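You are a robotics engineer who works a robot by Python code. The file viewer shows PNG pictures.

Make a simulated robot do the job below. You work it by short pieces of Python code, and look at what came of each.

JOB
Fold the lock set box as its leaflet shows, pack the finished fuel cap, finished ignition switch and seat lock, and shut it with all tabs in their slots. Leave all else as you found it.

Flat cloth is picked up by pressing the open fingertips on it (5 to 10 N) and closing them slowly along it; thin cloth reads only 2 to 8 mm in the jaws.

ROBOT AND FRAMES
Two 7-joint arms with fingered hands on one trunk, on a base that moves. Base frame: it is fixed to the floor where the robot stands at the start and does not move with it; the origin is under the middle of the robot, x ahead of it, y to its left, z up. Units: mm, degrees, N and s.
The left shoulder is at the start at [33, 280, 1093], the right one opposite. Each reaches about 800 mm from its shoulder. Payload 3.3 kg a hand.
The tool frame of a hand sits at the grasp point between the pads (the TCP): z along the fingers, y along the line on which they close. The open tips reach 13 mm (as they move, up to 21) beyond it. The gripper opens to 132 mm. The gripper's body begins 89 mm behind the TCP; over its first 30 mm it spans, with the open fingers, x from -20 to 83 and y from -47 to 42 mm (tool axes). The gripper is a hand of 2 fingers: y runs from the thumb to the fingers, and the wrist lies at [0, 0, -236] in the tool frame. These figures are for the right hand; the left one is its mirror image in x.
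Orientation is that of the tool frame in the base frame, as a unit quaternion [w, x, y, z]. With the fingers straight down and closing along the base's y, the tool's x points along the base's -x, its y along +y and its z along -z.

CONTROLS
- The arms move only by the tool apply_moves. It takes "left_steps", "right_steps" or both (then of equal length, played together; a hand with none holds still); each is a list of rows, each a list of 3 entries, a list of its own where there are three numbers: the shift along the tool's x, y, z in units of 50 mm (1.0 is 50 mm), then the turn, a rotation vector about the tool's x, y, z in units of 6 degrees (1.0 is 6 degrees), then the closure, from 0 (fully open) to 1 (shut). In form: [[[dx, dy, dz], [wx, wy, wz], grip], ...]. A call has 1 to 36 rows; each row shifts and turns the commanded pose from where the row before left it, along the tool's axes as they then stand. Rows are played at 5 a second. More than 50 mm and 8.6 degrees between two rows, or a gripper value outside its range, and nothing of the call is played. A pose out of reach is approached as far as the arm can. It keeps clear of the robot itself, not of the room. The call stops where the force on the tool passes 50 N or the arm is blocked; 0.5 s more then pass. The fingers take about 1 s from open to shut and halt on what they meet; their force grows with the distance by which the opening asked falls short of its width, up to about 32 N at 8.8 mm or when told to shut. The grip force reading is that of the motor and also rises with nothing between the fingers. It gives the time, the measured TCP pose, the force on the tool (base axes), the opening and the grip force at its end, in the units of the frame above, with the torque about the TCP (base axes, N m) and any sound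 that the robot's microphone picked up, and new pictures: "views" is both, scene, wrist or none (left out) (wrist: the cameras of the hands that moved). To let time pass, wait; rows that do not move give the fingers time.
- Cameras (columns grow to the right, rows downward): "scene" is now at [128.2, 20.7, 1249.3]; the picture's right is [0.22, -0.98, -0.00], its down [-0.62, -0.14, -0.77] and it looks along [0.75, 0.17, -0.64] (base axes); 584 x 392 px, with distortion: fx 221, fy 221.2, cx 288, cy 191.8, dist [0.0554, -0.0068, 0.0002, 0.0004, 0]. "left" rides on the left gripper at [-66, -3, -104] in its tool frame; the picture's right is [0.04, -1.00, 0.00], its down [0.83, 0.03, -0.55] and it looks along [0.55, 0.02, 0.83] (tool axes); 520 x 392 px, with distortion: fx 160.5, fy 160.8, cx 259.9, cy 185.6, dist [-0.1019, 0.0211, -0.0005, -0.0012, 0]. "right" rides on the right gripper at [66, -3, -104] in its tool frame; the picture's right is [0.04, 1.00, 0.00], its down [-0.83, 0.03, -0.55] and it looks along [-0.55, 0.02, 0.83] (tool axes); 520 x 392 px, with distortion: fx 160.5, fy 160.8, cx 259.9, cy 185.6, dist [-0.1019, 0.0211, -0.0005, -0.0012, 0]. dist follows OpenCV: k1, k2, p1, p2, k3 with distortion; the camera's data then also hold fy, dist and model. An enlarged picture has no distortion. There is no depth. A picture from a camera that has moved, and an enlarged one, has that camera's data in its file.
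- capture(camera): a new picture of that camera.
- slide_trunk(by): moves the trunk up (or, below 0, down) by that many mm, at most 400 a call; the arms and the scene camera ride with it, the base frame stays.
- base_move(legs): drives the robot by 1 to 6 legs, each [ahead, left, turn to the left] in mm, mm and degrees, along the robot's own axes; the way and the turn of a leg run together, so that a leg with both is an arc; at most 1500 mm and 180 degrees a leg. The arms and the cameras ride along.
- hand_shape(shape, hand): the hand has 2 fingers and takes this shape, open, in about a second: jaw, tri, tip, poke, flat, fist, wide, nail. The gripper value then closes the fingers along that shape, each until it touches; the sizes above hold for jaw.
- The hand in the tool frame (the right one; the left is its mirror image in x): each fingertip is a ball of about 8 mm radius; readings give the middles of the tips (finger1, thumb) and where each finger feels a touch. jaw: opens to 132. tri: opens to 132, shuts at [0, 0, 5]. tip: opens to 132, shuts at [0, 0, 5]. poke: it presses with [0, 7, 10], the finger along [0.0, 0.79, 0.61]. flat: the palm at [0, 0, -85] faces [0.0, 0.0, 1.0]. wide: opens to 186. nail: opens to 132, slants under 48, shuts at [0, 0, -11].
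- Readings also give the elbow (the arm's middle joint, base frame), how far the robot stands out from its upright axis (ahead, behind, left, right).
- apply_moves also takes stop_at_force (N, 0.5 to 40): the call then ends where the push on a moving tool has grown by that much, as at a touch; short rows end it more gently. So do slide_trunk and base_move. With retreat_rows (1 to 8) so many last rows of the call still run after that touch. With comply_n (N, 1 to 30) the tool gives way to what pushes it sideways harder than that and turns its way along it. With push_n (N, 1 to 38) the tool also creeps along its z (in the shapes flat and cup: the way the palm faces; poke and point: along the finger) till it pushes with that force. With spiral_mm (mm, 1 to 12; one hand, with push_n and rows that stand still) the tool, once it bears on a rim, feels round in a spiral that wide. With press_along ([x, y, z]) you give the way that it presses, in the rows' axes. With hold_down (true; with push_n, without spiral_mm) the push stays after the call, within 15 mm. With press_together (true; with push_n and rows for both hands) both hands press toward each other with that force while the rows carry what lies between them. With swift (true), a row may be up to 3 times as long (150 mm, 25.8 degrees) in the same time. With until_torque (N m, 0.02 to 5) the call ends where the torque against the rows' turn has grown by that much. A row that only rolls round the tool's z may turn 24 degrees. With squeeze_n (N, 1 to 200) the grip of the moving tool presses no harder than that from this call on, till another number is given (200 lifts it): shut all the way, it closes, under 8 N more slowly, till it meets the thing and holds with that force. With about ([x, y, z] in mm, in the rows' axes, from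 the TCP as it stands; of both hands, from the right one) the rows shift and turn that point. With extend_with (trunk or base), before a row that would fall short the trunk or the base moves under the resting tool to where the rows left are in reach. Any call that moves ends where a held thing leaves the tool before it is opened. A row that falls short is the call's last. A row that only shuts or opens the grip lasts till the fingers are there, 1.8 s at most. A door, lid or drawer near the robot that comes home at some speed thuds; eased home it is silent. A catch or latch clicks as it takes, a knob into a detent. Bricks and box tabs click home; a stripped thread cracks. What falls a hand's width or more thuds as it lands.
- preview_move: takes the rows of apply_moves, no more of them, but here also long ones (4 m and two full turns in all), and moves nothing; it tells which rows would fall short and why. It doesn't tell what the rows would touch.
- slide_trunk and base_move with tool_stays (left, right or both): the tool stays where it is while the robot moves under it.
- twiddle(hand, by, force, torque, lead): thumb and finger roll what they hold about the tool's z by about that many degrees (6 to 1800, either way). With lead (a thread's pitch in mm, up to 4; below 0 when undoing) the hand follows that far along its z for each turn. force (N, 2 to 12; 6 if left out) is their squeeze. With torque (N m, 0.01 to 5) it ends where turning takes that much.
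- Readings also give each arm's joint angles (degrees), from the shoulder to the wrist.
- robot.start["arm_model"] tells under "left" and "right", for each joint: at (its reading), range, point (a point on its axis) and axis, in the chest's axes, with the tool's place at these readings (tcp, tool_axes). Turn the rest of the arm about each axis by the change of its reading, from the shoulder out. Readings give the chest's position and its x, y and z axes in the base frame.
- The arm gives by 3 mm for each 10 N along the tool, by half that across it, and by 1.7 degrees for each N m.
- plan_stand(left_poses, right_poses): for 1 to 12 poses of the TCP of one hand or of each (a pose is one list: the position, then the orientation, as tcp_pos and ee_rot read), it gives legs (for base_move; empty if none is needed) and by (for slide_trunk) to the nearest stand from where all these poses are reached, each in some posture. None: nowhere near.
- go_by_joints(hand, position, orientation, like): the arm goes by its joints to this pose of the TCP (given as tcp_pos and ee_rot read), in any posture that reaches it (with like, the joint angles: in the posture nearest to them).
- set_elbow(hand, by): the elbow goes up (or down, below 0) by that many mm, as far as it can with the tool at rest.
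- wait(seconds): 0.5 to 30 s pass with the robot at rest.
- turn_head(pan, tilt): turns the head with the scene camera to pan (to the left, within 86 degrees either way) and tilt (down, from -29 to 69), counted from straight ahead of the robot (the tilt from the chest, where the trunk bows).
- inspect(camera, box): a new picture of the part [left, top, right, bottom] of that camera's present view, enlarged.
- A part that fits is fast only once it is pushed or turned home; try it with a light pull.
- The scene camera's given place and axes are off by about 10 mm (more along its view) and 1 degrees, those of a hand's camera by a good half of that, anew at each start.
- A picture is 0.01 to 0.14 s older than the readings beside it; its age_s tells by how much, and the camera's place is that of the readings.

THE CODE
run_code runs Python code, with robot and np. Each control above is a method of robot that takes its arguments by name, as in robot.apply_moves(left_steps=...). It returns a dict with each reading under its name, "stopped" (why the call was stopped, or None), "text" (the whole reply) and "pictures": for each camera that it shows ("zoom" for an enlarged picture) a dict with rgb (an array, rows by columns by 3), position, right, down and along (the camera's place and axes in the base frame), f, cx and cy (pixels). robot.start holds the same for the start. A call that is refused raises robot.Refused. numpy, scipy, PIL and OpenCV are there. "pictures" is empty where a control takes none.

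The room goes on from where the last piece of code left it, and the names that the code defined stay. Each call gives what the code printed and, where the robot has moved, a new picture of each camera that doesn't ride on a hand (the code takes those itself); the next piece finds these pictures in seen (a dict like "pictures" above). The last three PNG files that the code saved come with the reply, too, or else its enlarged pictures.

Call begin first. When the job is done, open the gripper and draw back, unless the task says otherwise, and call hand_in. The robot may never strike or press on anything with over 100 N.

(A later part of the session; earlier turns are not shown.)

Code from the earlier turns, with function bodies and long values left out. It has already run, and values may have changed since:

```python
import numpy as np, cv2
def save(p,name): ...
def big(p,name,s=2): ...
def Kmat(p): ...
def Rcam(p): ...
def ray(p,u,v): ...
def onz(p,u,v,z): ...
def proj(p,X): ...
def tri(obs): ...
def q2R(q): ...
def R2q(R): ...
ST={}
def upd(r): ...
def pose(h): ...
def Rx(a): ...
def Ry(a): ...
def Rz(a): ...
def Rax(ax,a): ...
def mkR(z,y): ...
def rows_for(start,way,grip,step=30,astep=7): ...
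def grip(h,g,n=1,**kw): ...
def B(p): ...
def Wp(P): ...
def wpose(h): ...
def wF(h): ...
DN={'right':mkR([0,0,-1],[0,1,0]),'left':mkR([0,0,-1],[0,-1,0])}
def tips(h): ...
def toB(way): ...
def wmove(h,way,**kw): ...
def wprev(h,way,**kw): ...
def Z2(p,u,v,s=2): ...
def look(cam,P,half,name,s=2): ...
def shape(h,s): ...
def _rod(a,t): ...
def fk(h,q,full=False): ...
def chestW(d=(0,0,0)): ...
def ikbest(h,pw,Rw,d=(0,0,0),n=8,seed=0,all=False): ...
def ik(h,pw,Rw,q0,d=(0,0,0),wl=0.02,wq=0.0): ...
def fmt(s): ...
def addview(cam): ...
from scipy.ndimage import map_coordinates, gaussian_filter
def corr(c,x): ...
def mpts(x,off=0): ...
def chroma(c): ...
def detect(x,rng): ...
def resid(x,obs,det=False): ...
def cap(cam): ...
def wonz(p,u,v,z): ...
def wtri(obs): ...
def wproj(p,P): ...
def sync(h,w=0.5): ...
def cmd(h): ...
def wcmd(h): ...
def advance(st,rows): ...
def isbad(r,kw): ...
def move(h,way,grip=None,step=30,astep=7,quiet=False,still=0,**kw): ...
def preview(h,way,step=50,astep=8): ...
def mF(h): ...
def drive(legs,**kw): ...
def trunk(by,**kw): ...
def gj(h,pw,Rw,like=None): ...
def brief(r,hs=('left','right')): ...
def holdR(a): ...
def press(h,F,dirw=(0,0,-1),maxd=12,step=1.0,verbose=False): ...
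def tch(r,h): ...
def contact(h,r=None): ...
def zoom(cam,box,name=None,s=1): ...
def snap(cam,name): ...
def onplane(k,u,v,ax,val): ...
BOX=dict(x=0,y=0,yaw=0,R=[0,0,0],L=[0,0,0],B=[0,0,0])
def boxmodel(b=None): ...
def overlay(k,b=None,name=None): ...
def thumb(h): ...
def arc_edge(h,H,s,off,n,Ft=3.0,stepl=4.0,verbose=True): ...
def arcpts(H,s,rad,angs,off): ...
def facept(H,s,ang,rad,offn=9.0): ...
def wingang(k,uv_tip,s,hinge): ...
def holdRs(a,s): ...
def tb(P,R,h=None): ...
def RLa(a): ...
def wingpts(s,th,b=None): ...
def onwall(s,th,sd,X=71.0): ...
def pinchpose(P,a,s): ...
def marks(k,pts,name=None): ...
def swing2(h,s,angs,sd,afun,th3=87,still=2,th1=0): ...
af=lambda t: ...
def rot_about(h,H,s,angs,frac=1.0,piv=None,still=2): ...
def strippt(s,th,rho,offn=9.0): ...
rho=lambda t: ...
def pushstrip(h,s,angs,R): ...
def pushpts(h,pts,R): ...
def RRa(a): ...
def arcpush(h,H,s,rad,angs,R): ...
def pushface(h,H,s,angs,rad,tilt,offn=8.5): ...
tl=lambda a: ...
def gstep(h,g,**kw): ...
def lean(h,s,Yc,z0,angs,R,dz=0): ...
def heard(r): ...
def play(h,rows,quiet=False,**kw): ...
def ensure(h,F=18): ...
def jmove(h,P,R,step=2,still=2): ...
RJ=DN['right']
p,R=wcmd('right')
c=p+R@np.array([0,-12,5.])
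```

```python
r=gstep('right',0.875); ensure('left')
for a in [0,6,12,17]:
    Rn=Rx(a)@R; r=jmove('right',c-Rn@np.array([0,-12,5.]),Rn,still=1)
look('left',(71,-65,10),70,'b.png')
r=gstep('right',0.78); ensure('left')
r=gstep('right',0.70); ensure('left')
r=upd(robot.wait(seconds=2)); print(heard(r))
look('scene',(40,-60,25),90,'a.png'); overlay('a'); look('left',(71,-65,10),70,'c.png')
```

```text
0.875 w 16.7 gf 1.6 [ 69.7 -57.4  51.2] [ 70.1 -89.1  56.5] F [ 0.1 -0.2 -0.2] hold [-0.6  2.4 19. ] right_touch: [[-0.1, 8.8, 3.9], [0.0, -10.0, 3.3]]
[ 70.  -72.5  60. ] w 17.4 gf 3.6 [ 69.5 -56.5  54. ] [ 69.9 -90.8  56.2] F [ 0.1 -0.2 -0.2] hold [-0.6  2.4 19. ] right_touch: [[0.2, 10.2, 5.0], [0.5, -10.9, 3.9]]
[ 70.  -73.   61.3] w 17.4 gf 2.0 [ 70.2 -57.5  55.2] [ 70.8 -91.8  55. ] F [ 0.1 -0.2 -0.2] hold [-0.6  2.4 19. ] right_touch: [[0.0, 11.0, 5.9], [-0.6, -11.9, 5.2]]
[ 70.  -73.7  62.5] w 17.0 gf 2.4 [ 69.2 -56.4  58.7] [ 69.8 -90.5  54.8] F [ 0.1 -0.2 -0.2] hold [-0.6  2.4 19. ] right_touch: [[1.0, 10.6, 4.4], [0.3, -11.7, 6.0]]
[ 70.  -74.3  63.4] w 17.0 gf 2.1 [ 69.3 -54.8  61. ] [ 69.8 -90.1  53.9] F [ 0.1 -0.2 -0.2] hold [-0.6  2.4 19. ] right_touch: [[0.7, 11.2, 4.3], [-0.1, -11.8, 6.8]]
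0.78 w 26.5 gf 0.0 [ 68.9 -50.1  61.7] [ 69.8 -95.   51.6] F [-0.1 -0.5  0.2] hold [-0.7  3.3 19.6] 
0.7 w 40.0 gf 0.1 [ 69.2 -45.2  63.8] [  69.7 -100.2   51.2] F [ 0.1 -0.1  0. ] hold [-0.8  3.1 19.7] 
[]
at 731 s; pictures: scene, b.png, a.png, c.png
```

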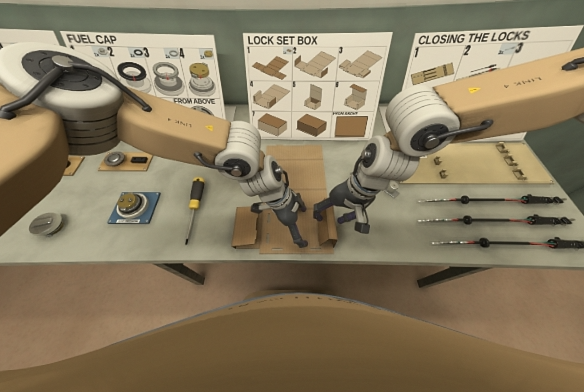

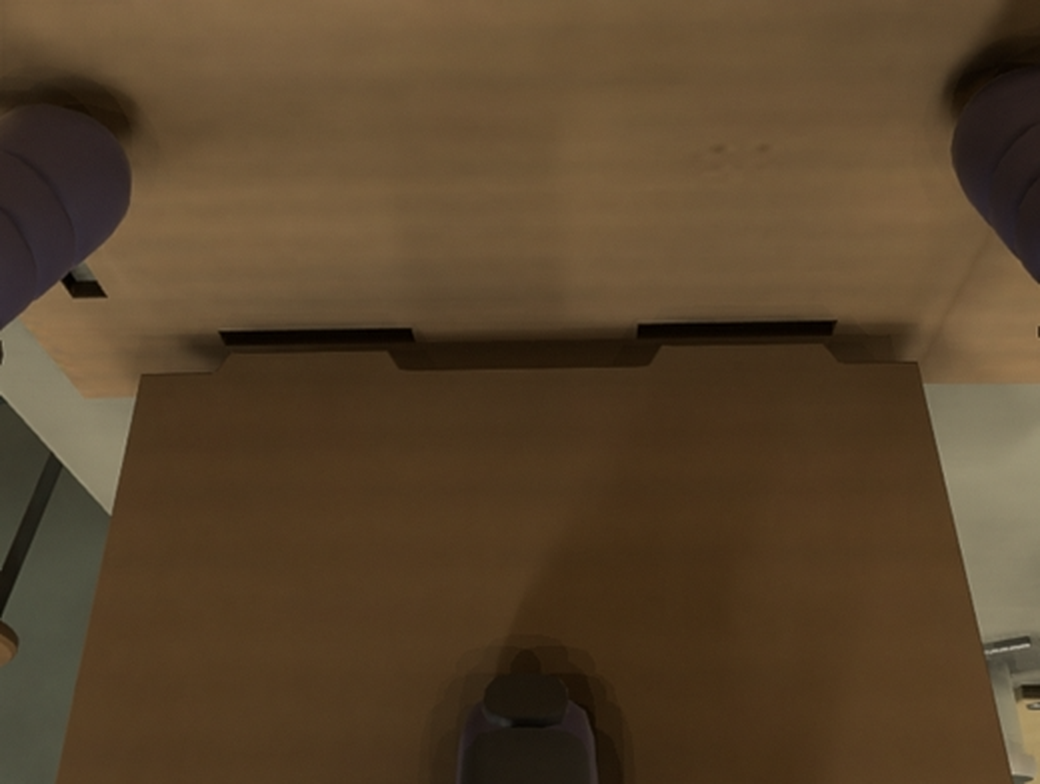

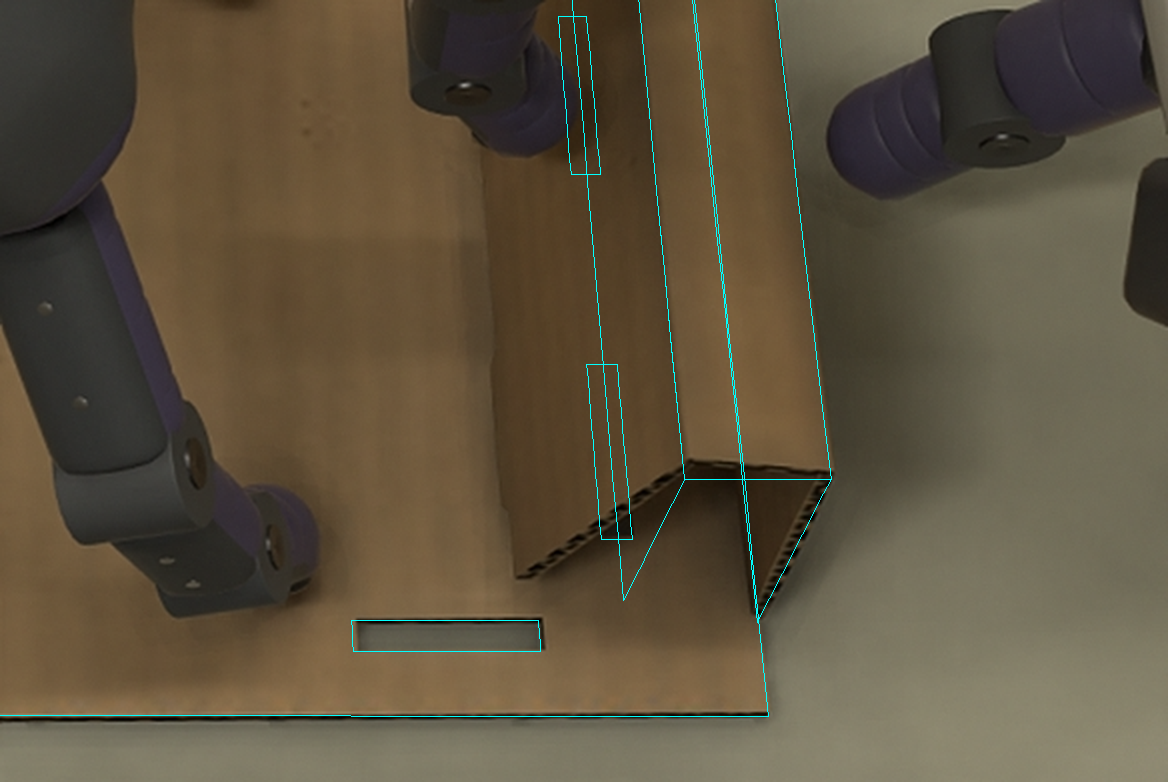

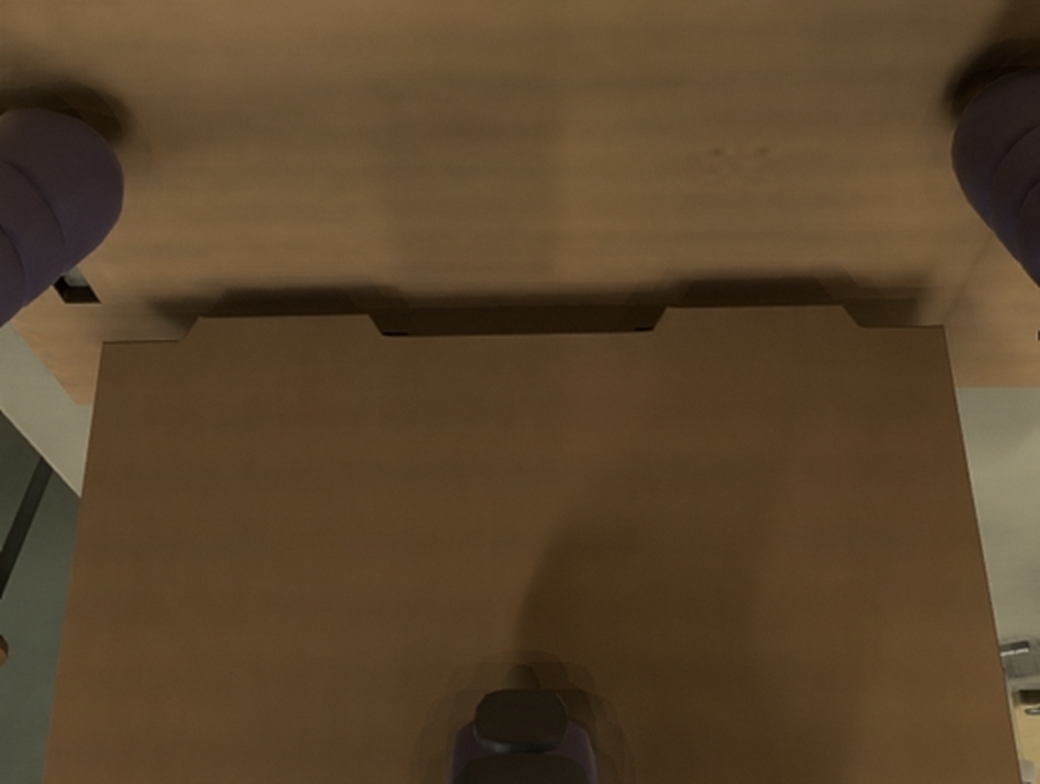

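```python
r=gstep('right',0.6); ensure('left')
r=jmove('right',(70,-70,60),RJ,step=4,still=1)
r=jmove('right',(70,-70,40),RJ,step=6)
for g in [0.72,0.77,0.80,0.825,0.85]:
    r=gstep('right',g); ensure('left')
    if heard(r): break
look('scene',(40,-60,25),90,'a.png'); overlay('a'); look('left',(71,-65,10),70,'c.png')
```

```text
0.6 w 53.3 gf 0.1 [ 69.5 -39.5  65.5] [  69.3 -106.6   49.8] F [ 0.3  0.2 -0.1] hold [-0.6  3.  19.5] 
(70, -70, 60) w 53.0 gf 0.1 [ 69.1 -36.1  54.1] [  68.8 -105.    55.5] F [ 0.3  0.2 -0.1] hold [-0.6  3.  19.5] 
(70, -70, 40) w 53.0 gf 0.1 [ 68.8 -36.   34.1] [  68.4 -104.9   35.3] F [ 0.1 -0.   0.3] hold [-1.   2.8 19.2] 
0.72 w 36.2 gf 0.2 [ 68.8 -43.2  34.2] [ 68.6 -97.4  34.6] F [-0.1  0.   0.1] hold [-0.7  3.1 19.2] 
0.77 w 30.1 gf 0.1 [ 68.1 -47.2  34.9] [ 68.7 -94.3  34.5] F [ 0.1 -0.1 -0.3] hold [-0.3  2.6 19.1] 
0.8 w 23.8 gf 2.2 [ 68.6 -53.7  34.7] [ 68.9 -89.   35.6] F [-0.4 -0.9 -0.1] hold [-0.4  2.7 18.7] right_touch: [[-0.3, 11.6, 3.1], [0.7, -12.8, 4.9]]
  >> ['heard: click, click']
0.825 w 23.8 gf 0.1 [ 68.9 -50.4  33.9] [ 69.1 -87.8  35.5] F [-0.7  0.1  0. ] hold [-0.1  2.8 19.4] right_touch: [[0.1, 10.9, 4.1], [0.3, -10.5, 4.9]]
  >> heard: click, click
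at 739 s; pictures: scene, a.png, c.png
```

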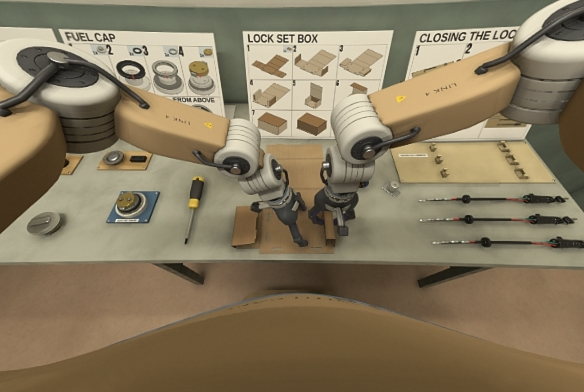

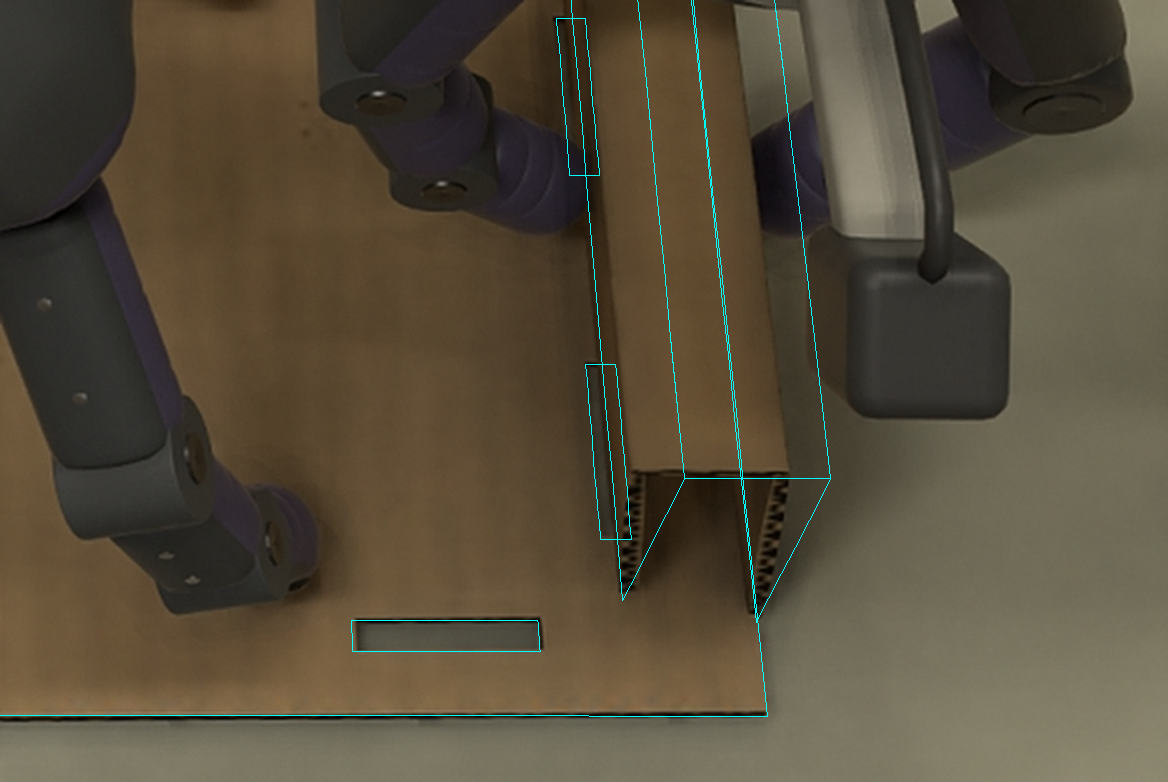

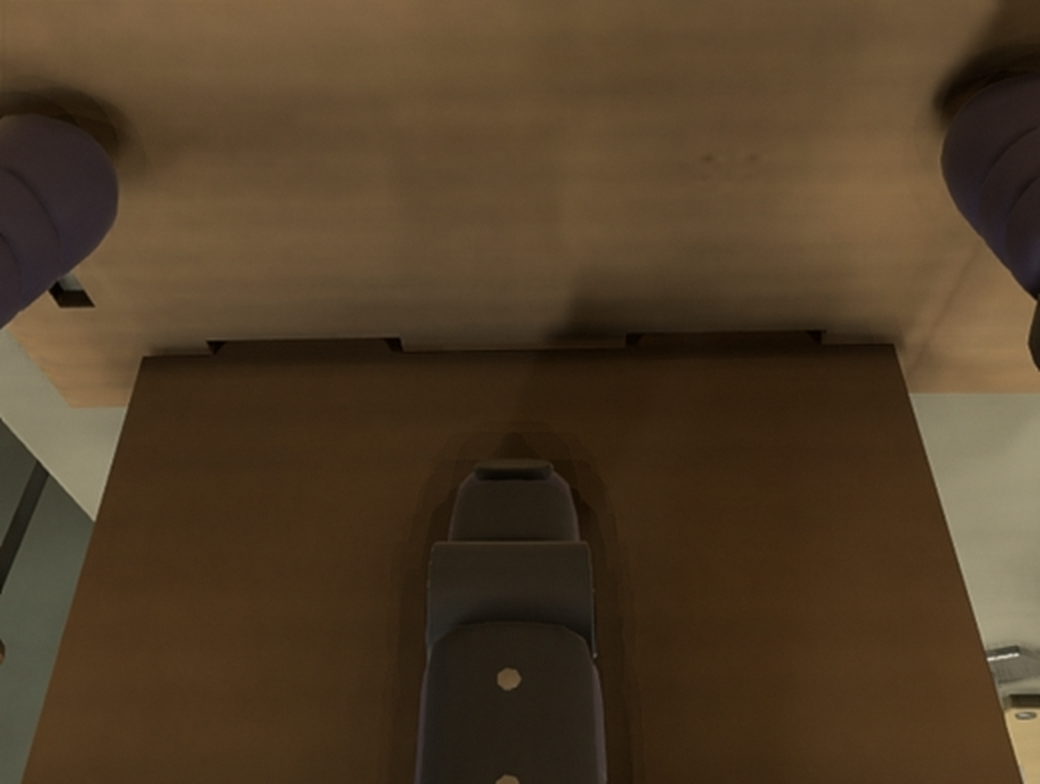

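```python
for g in [0.78,0.7,0.6]:
    r=gstep('right',g); ensure('left')
look('scene',(40,-60,25),90,'a.png'); overlay('a'); look('left',(71,-65,10),70,'b.png')
r=upd(robot.wait(seconds=30)); print(heard(r))
look('scene',(40,-60,25),90,'c.png'); overlay('c')
```

```text
0.78 w 29.2 gf 0.1 [ 69.3 -46.1  33.5] [ 68.8 -92.4  35.4] F [ 0.1 -0.   0.2] hold [-0.9  2.8 18.7] 
0.7 w 37.9 gf 0.1 [ 69.5 -42.1  32.6] [ 69.3 -97.5  33.8] F [-0.1 -0.1 -0.1] hold [-0.6  2.8 19.4] 
0.6 w 51.5 gf 0.1 [ 68.9 -35.3  32.7] [  69.3 -104.4   34.3] F [-0.4  0.2 -0. ] hold [-0.7  2.6 18.4] 
[]
at 773 s; pictures: scene, a.png, b.png, c.png
```

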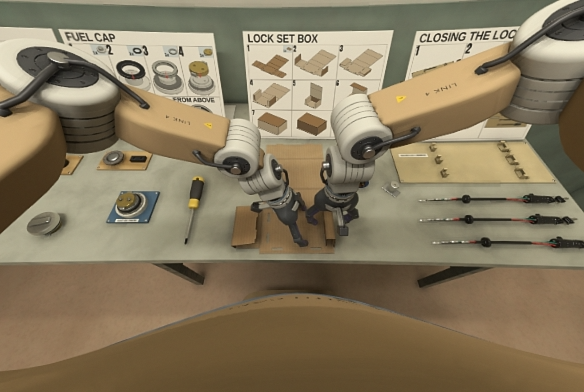

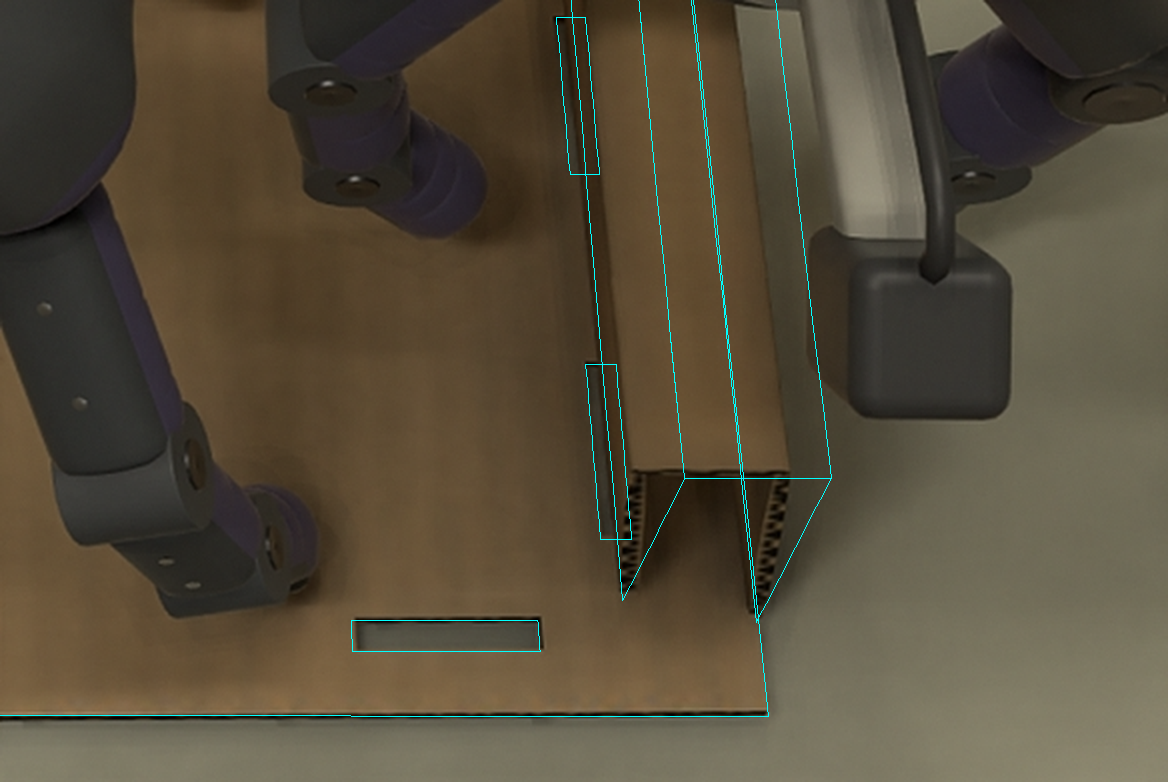

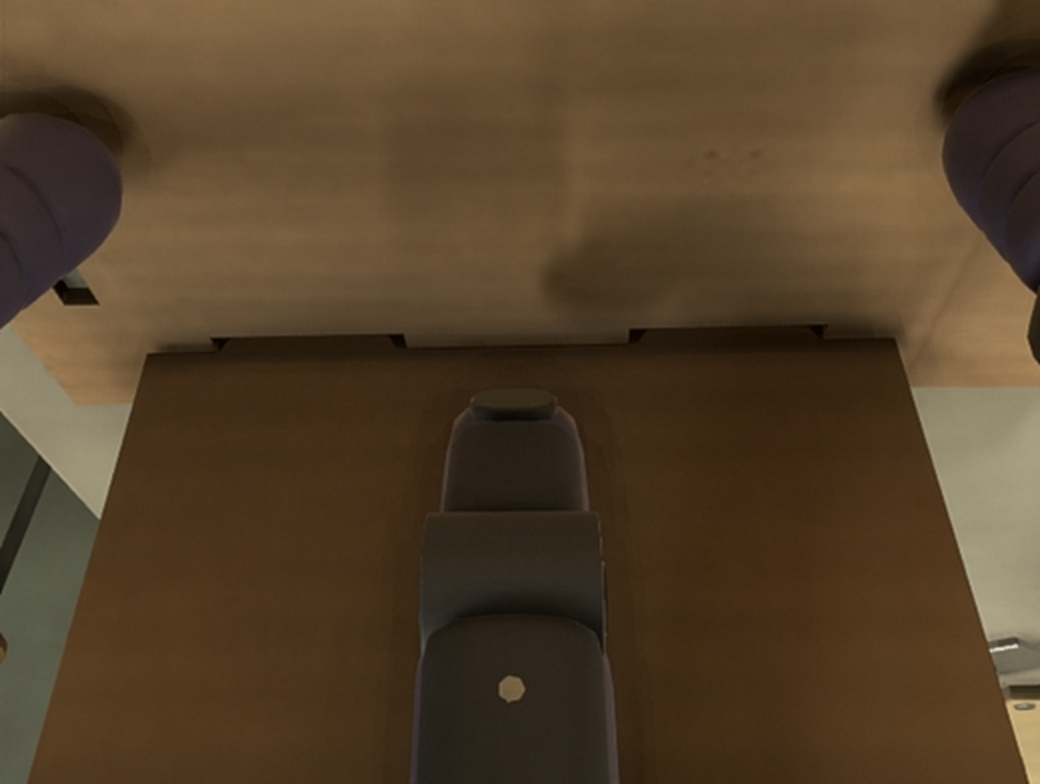

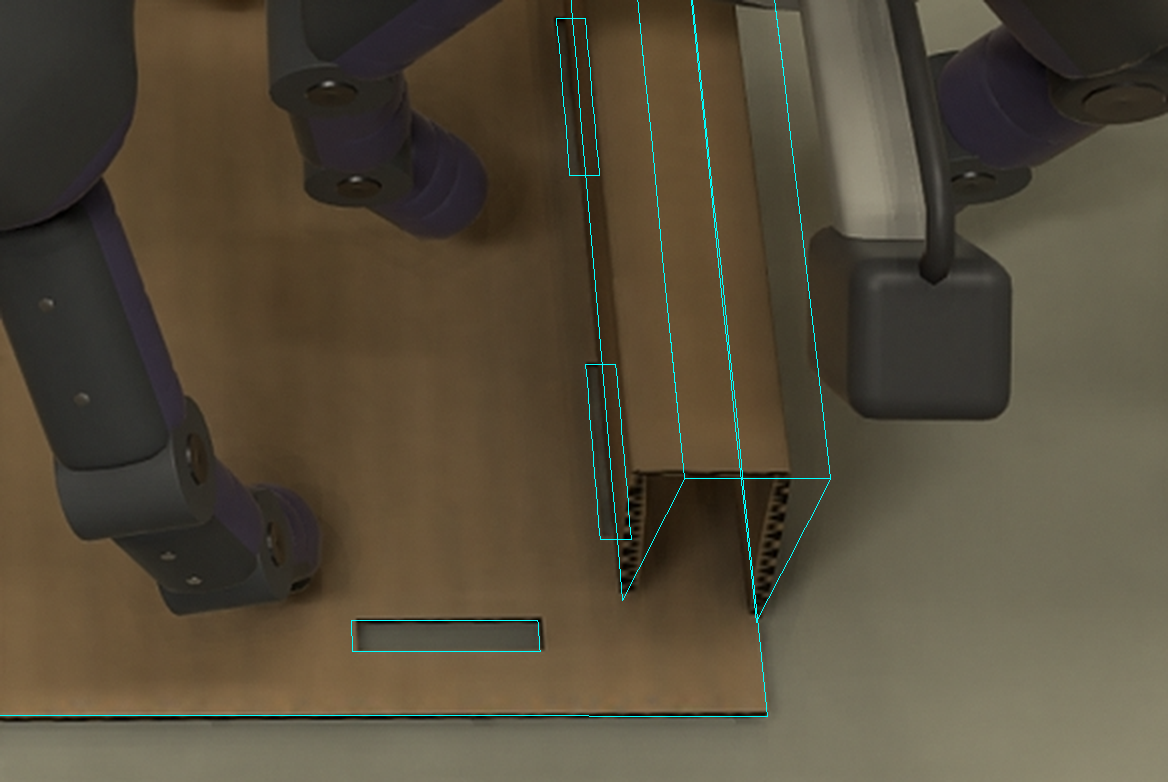

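```python
r=jmove('right',(70,-72,60),RJ,step=6,still=1)
def topY():
    p=look('scene',(20,-70,62),40,None); im=p['rgb'].astype(float).mean(2)
    # dark corrugated top edge of the wall front: find extent along the row band
    uv=wproj(p,[(12.4,y,60) for y in np.arange(-100,-45,0.25)]); v=map_coordinates(im,[uv[:,1],uv[:,0]],order=1)
    ys=np.arange(-100,-45,0.25)[v<0.6*np.median(v)]
    return (round(ys.min(),1),round(ys.max(),1)) if len(ys) else None
print(topY())
for y in [-82,-84,-85.5,-87,-88.5,-90,-91.5,-93]:
    r=wmove('right',[((70,y,60),RJ)],still=4,quiet=True,step=1); print(y,tips('right')[0],mF('right'),tch(r,'right'),topY())
    if mF('right')[1]>1.5: break
look('scene',(40,-60,25),90,'b.png'); overlay('b')
r=jmove('right',(70,-72,60),RJ,step=1.5,still=3); print(topY())
look('scene',(40,-60,25),90,'a.png'); overlay('a'); look('left',(71,-65,10),70,'c.png')
```

```text
(70, -72, 60) w 51.5 gf 0.1 [ 69.4 -37.8  53.4] [  69.9 -106.9   54.8] F [-0.  0.  0.] hold [-0.3  2.5 18.9] 
(np.float64(-80.5), np.float64(-55.5))
-82 [ 69.8 -48.4  53.2] [ 0.  -0.1  0.1]  (np.float64(-80.8), np.float64(-55.5))
-84 [ 69.  -49.   54.2] [ 0.   0.2 -0.2]  (np.float64(-80.8), np.float64(-55.5))
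-85.5 [ 70.2 -49.4  53.6] [-0.1  1.  -0.1] right_touch: [[-0.7, 28.3, 4.3], -] (np.float64(-80.8), np.float64(-55.5))
-87 [ 70.  -51.5  53.6] [ 0.   0.  -0.2]  (np.float64(-85.5), np.float64(-64.0))
-88.5 [ 71.  -55.   53.9] [ 0.3 -0.   0.2]  (np.float64(-86.2), np.float64(-55.5))
-90 [ 70.3 -53.7  55.8] [0.  0.1 0.2]  (np.float64(-88.2), np.float64(-66.0))
-91.5 [ 70.9 -56.   54.9] [0.1 0.1 0. ]  (np.float64(-90.2), np.float64(-68.0))
-93 [ 70.1 -58.   55.2] [-0.3  0.1  0.1] right_touch: [[0.1, 28.2, 7.2], -] (np.float64(-91.8), np.float64(-68.5))
(70, -72, 60) w 51.2 gf 0.0 [ 69.8 -37.9  53.1] [  70.1 -107.1   54.7] F [-0.1 -0.1 -0.1] hold [-0.5  1.9 18.6] 
(np.float64(-92.5), np.float64(-68.8))
at 790 s; pictures: scene, b.png, a.png, c.png
```

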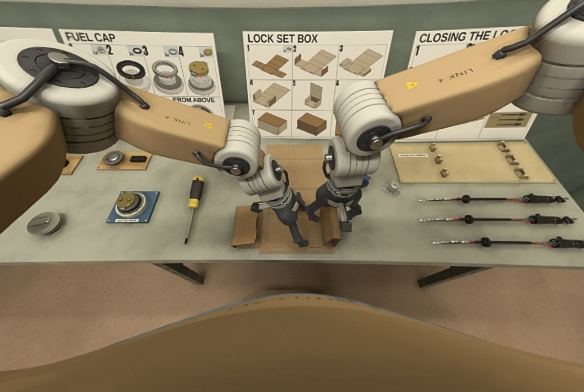

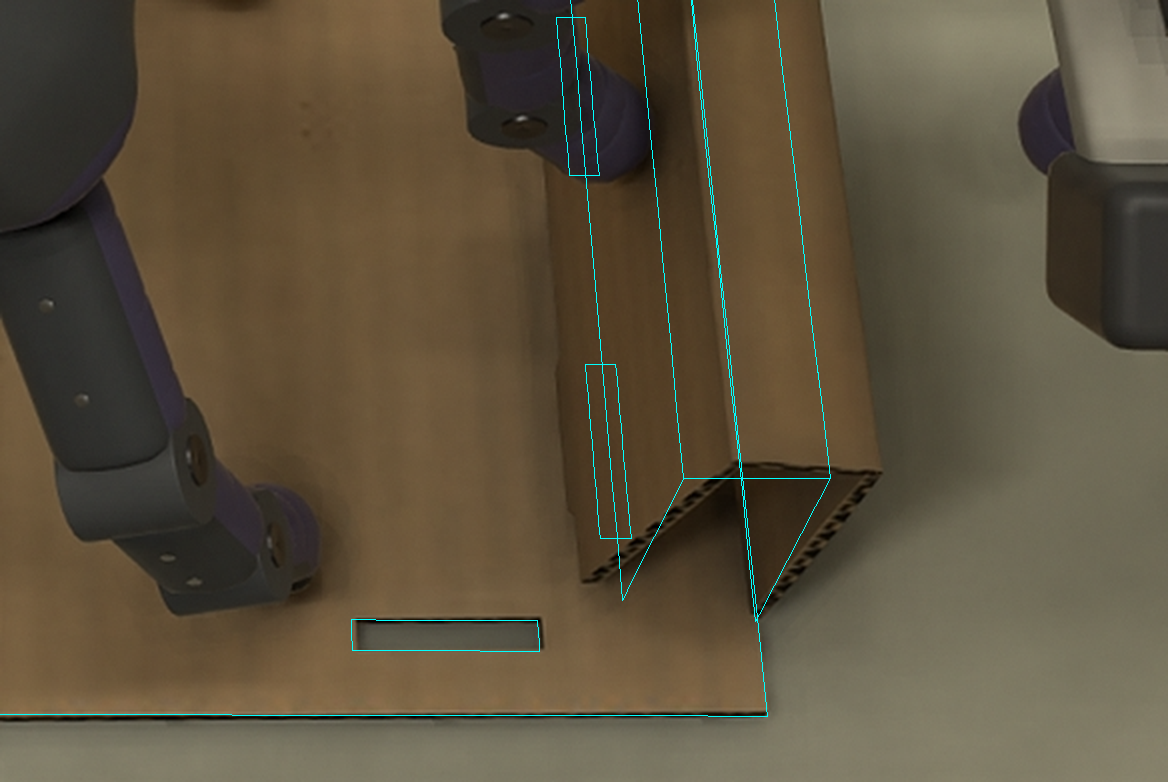

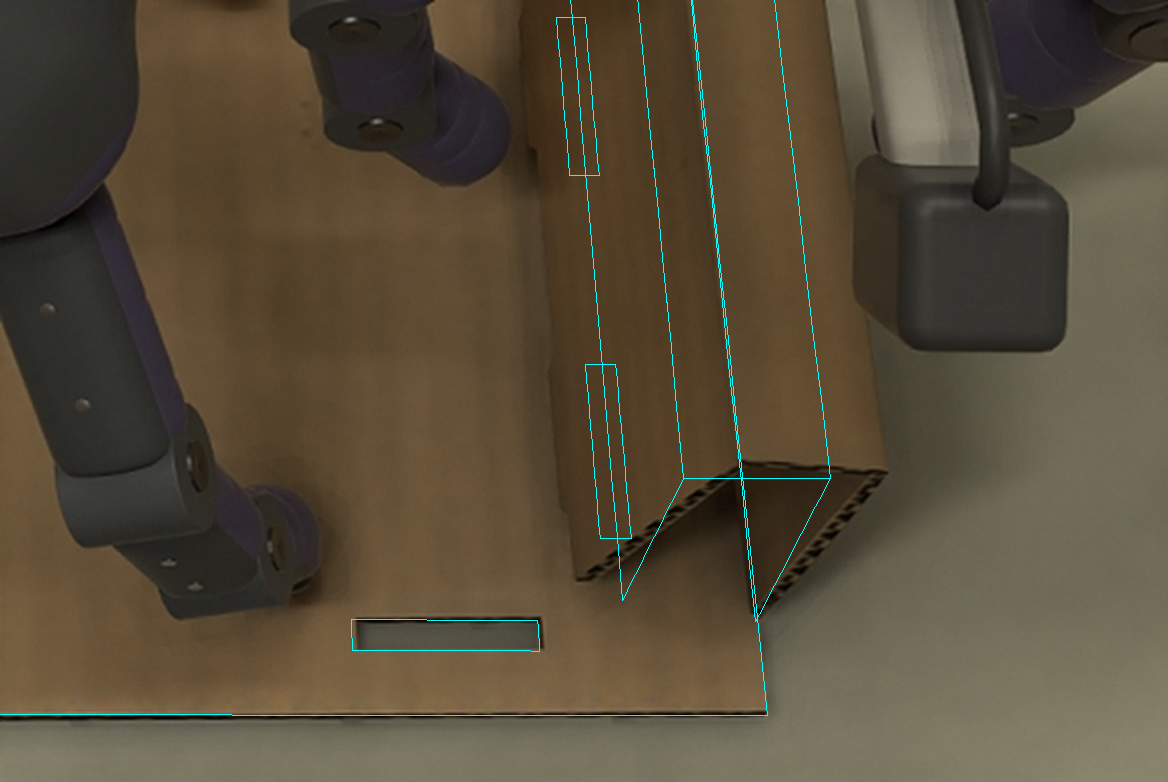

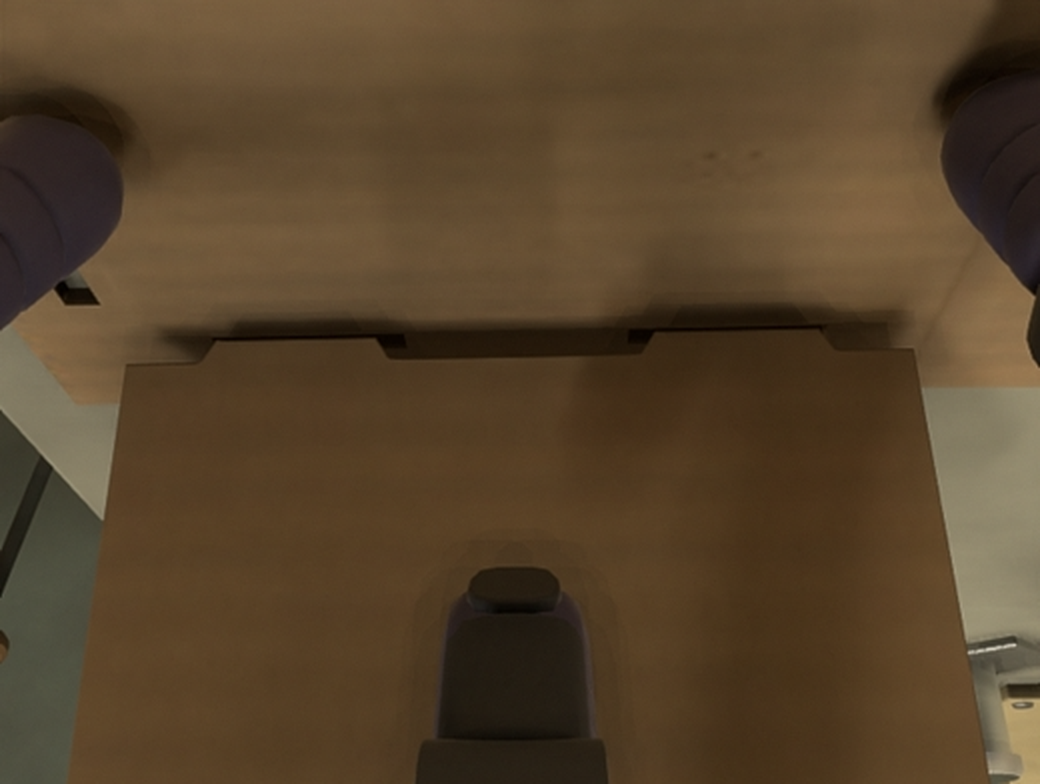

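```python
r=jmove('right',(70,-72,40),RJ,step=6)
for g in [0.72,0.77,0.80,0.825,0.85]:
    r=gstep('right',g); ensure('left')
    if heard(r): break
print(topY())
look('scene',(40,-60,25),90,'a.png'); overlay('a'); look('left',(71,-65,10),70,'c.png')
```

```text
(70, -72, 40) w 51.2 gf 0.0 [ 70.9 -37.9  33.1] [  71.2 -107.1   34.9] F [ 0.3  0.  -0.3] hold [ 0.   1.7 19.1] 
0.72 w 38.1 gf 0.2 [ 70.6 -46.5  34.5] [  70.5 -100.2   33.8] F [-0.1  0.  -0.1] hold [-0.   2.2 18.6] 
0.77 w 23.8 gf 1.5 [ 70.9 -56.   35.4] [ 69.7 -92.3  36.1] F [ 0.2 -0.6  0.1] hold [-0.5  2.3 19.3] right_touch: [[0.5, 11.4, 4.1], [0.1, -11.7, 5.2]]
  >> ['heard: click, click']
0.8 w 27.2 gf 0.1 [ 70.4 -52.1  34.4] [ 70.3 -94.5  35.1] F [-0.2  0.   0.2] hold [-0.2  1.9 18.5] 
  >> heard: click, click
(np.float64(-84.5), np.float64(-57.2))
at 796 s; pictures: scene, a.png, c.png
```

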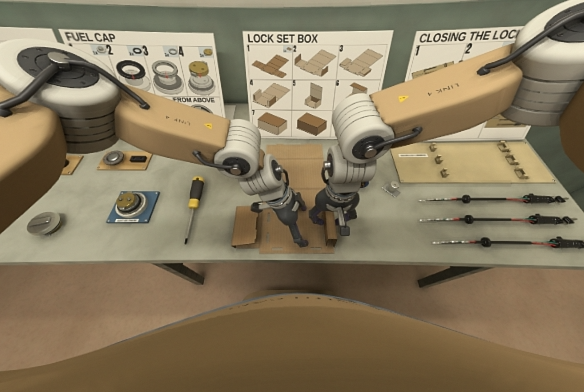

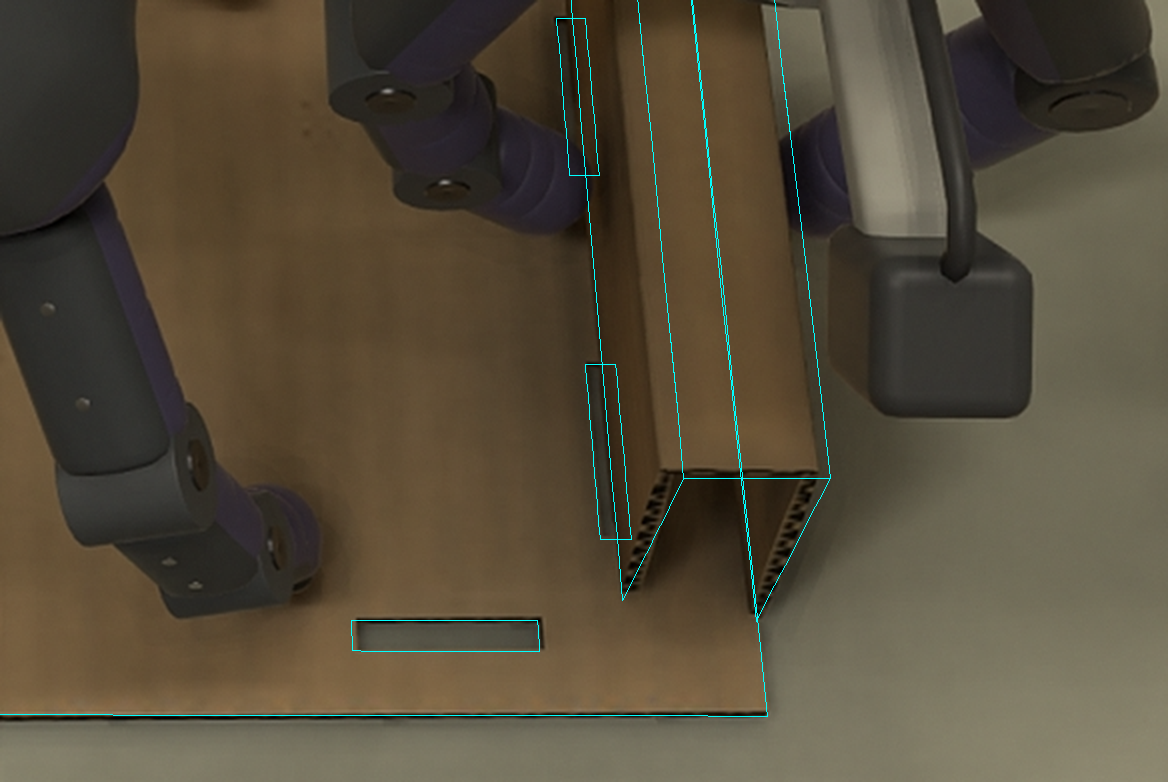

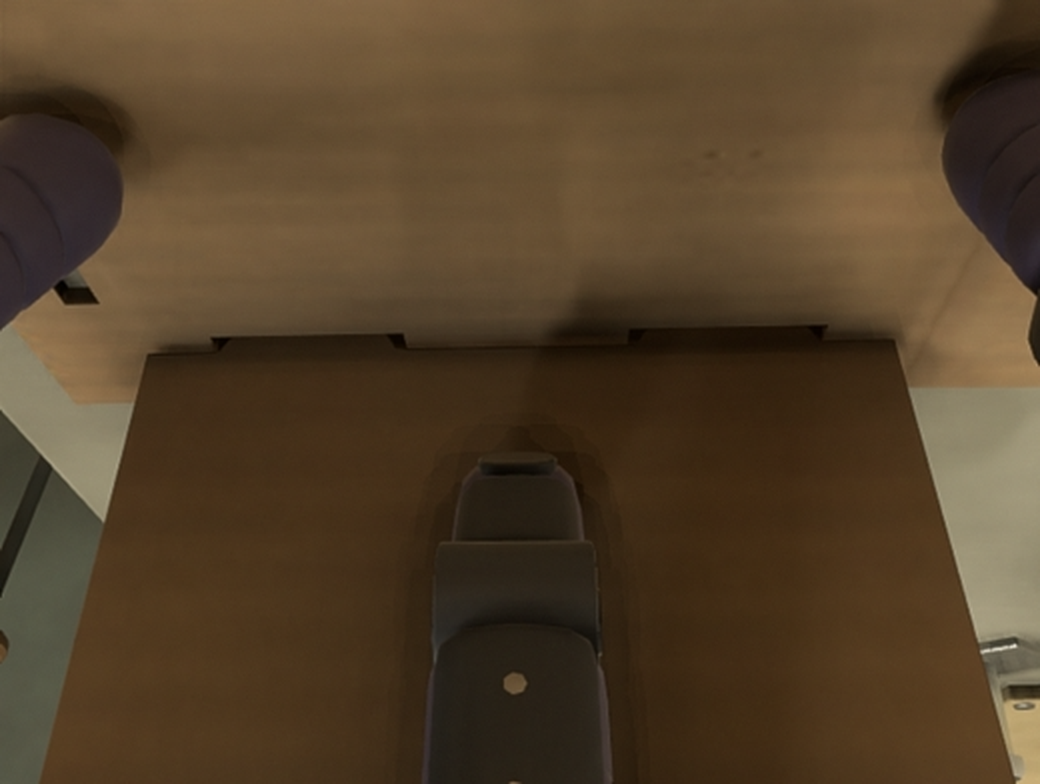

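```python
r=gstep('right',0.72); r=gstep('right',0.6)
r=wmove('right',[((70,-72,105),RJ),((60,-170,160),RRa(20))],quiet=True,step=15)
BOX['R']=[92,88,92]
p,R=wcmd('left')
r=wmove('left',[(p+[0,0,25],R),(p+[0,40,110],R),((71,200,140),Rz(-45)@Rx(-22)@DN['left']),((71,220,120),RLa(14))],quiet=True)
r=shape('left','poke')
RH2=holdRs(17,1)
print(fmt(ik('right',(69,21,16),RH2,ST['right_joint angles'])))
r=grip('right',0.40,quiet=True)
r=wmove('right',[((65,-80,160),Rz(45)@Rx(20)@DN['right']),((69,21,140),RH2),((69,21,60),RH2),((69,21,20),RH2)],quiet=True,still=1,step=20)
r=press('right',19,step=1.5)
TB=np.array(ST['left_fingertips'][1]); print(TB)
look('scene',(50,60,30),200,'a.png'); overlay('a'); look('scene',(60,140,25),110,'b.png'); BOX['L']=[0,72,97]; overlay('b')
```

```text
0.72 w 37.6 gf 0.1 [ 70.6 -47.2  34.8] [ 70.4 -99.9  34.8] F [ 0.1 -0.   0.2] hold [-0.2  1.9 18.8] 
0.6 w 52.7 gf 0.1 [ 70.3 -38.6  34.5] [  70.3 -107.8   35.6] F [-0.  -0.1 -0.1] hold [ 0.1  1.8 19. ] 
([81, 5, -109, 92, -53, -10, -5], 28, [61, -255, 380])
R t 820.7 W [69.9 21.6 16.9] z [-0.01, 0.29, -0.96] y [-1.0, -0.0, 0.01] F [ 0.4 -2.5 19.3] w 79.7 gf 0.0 J [90, 2, -120, 96, -43, -4, 3] tips [22.1 23.2 12.5] [118.1  23.2  12.6]
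   > right_touch: [[4.5, 49.7, 14.3], [5.2, -52.8, 12.6]]
[0.  0.4 3.8]
at 821 s; pictures: scene, a.png, b.png
```

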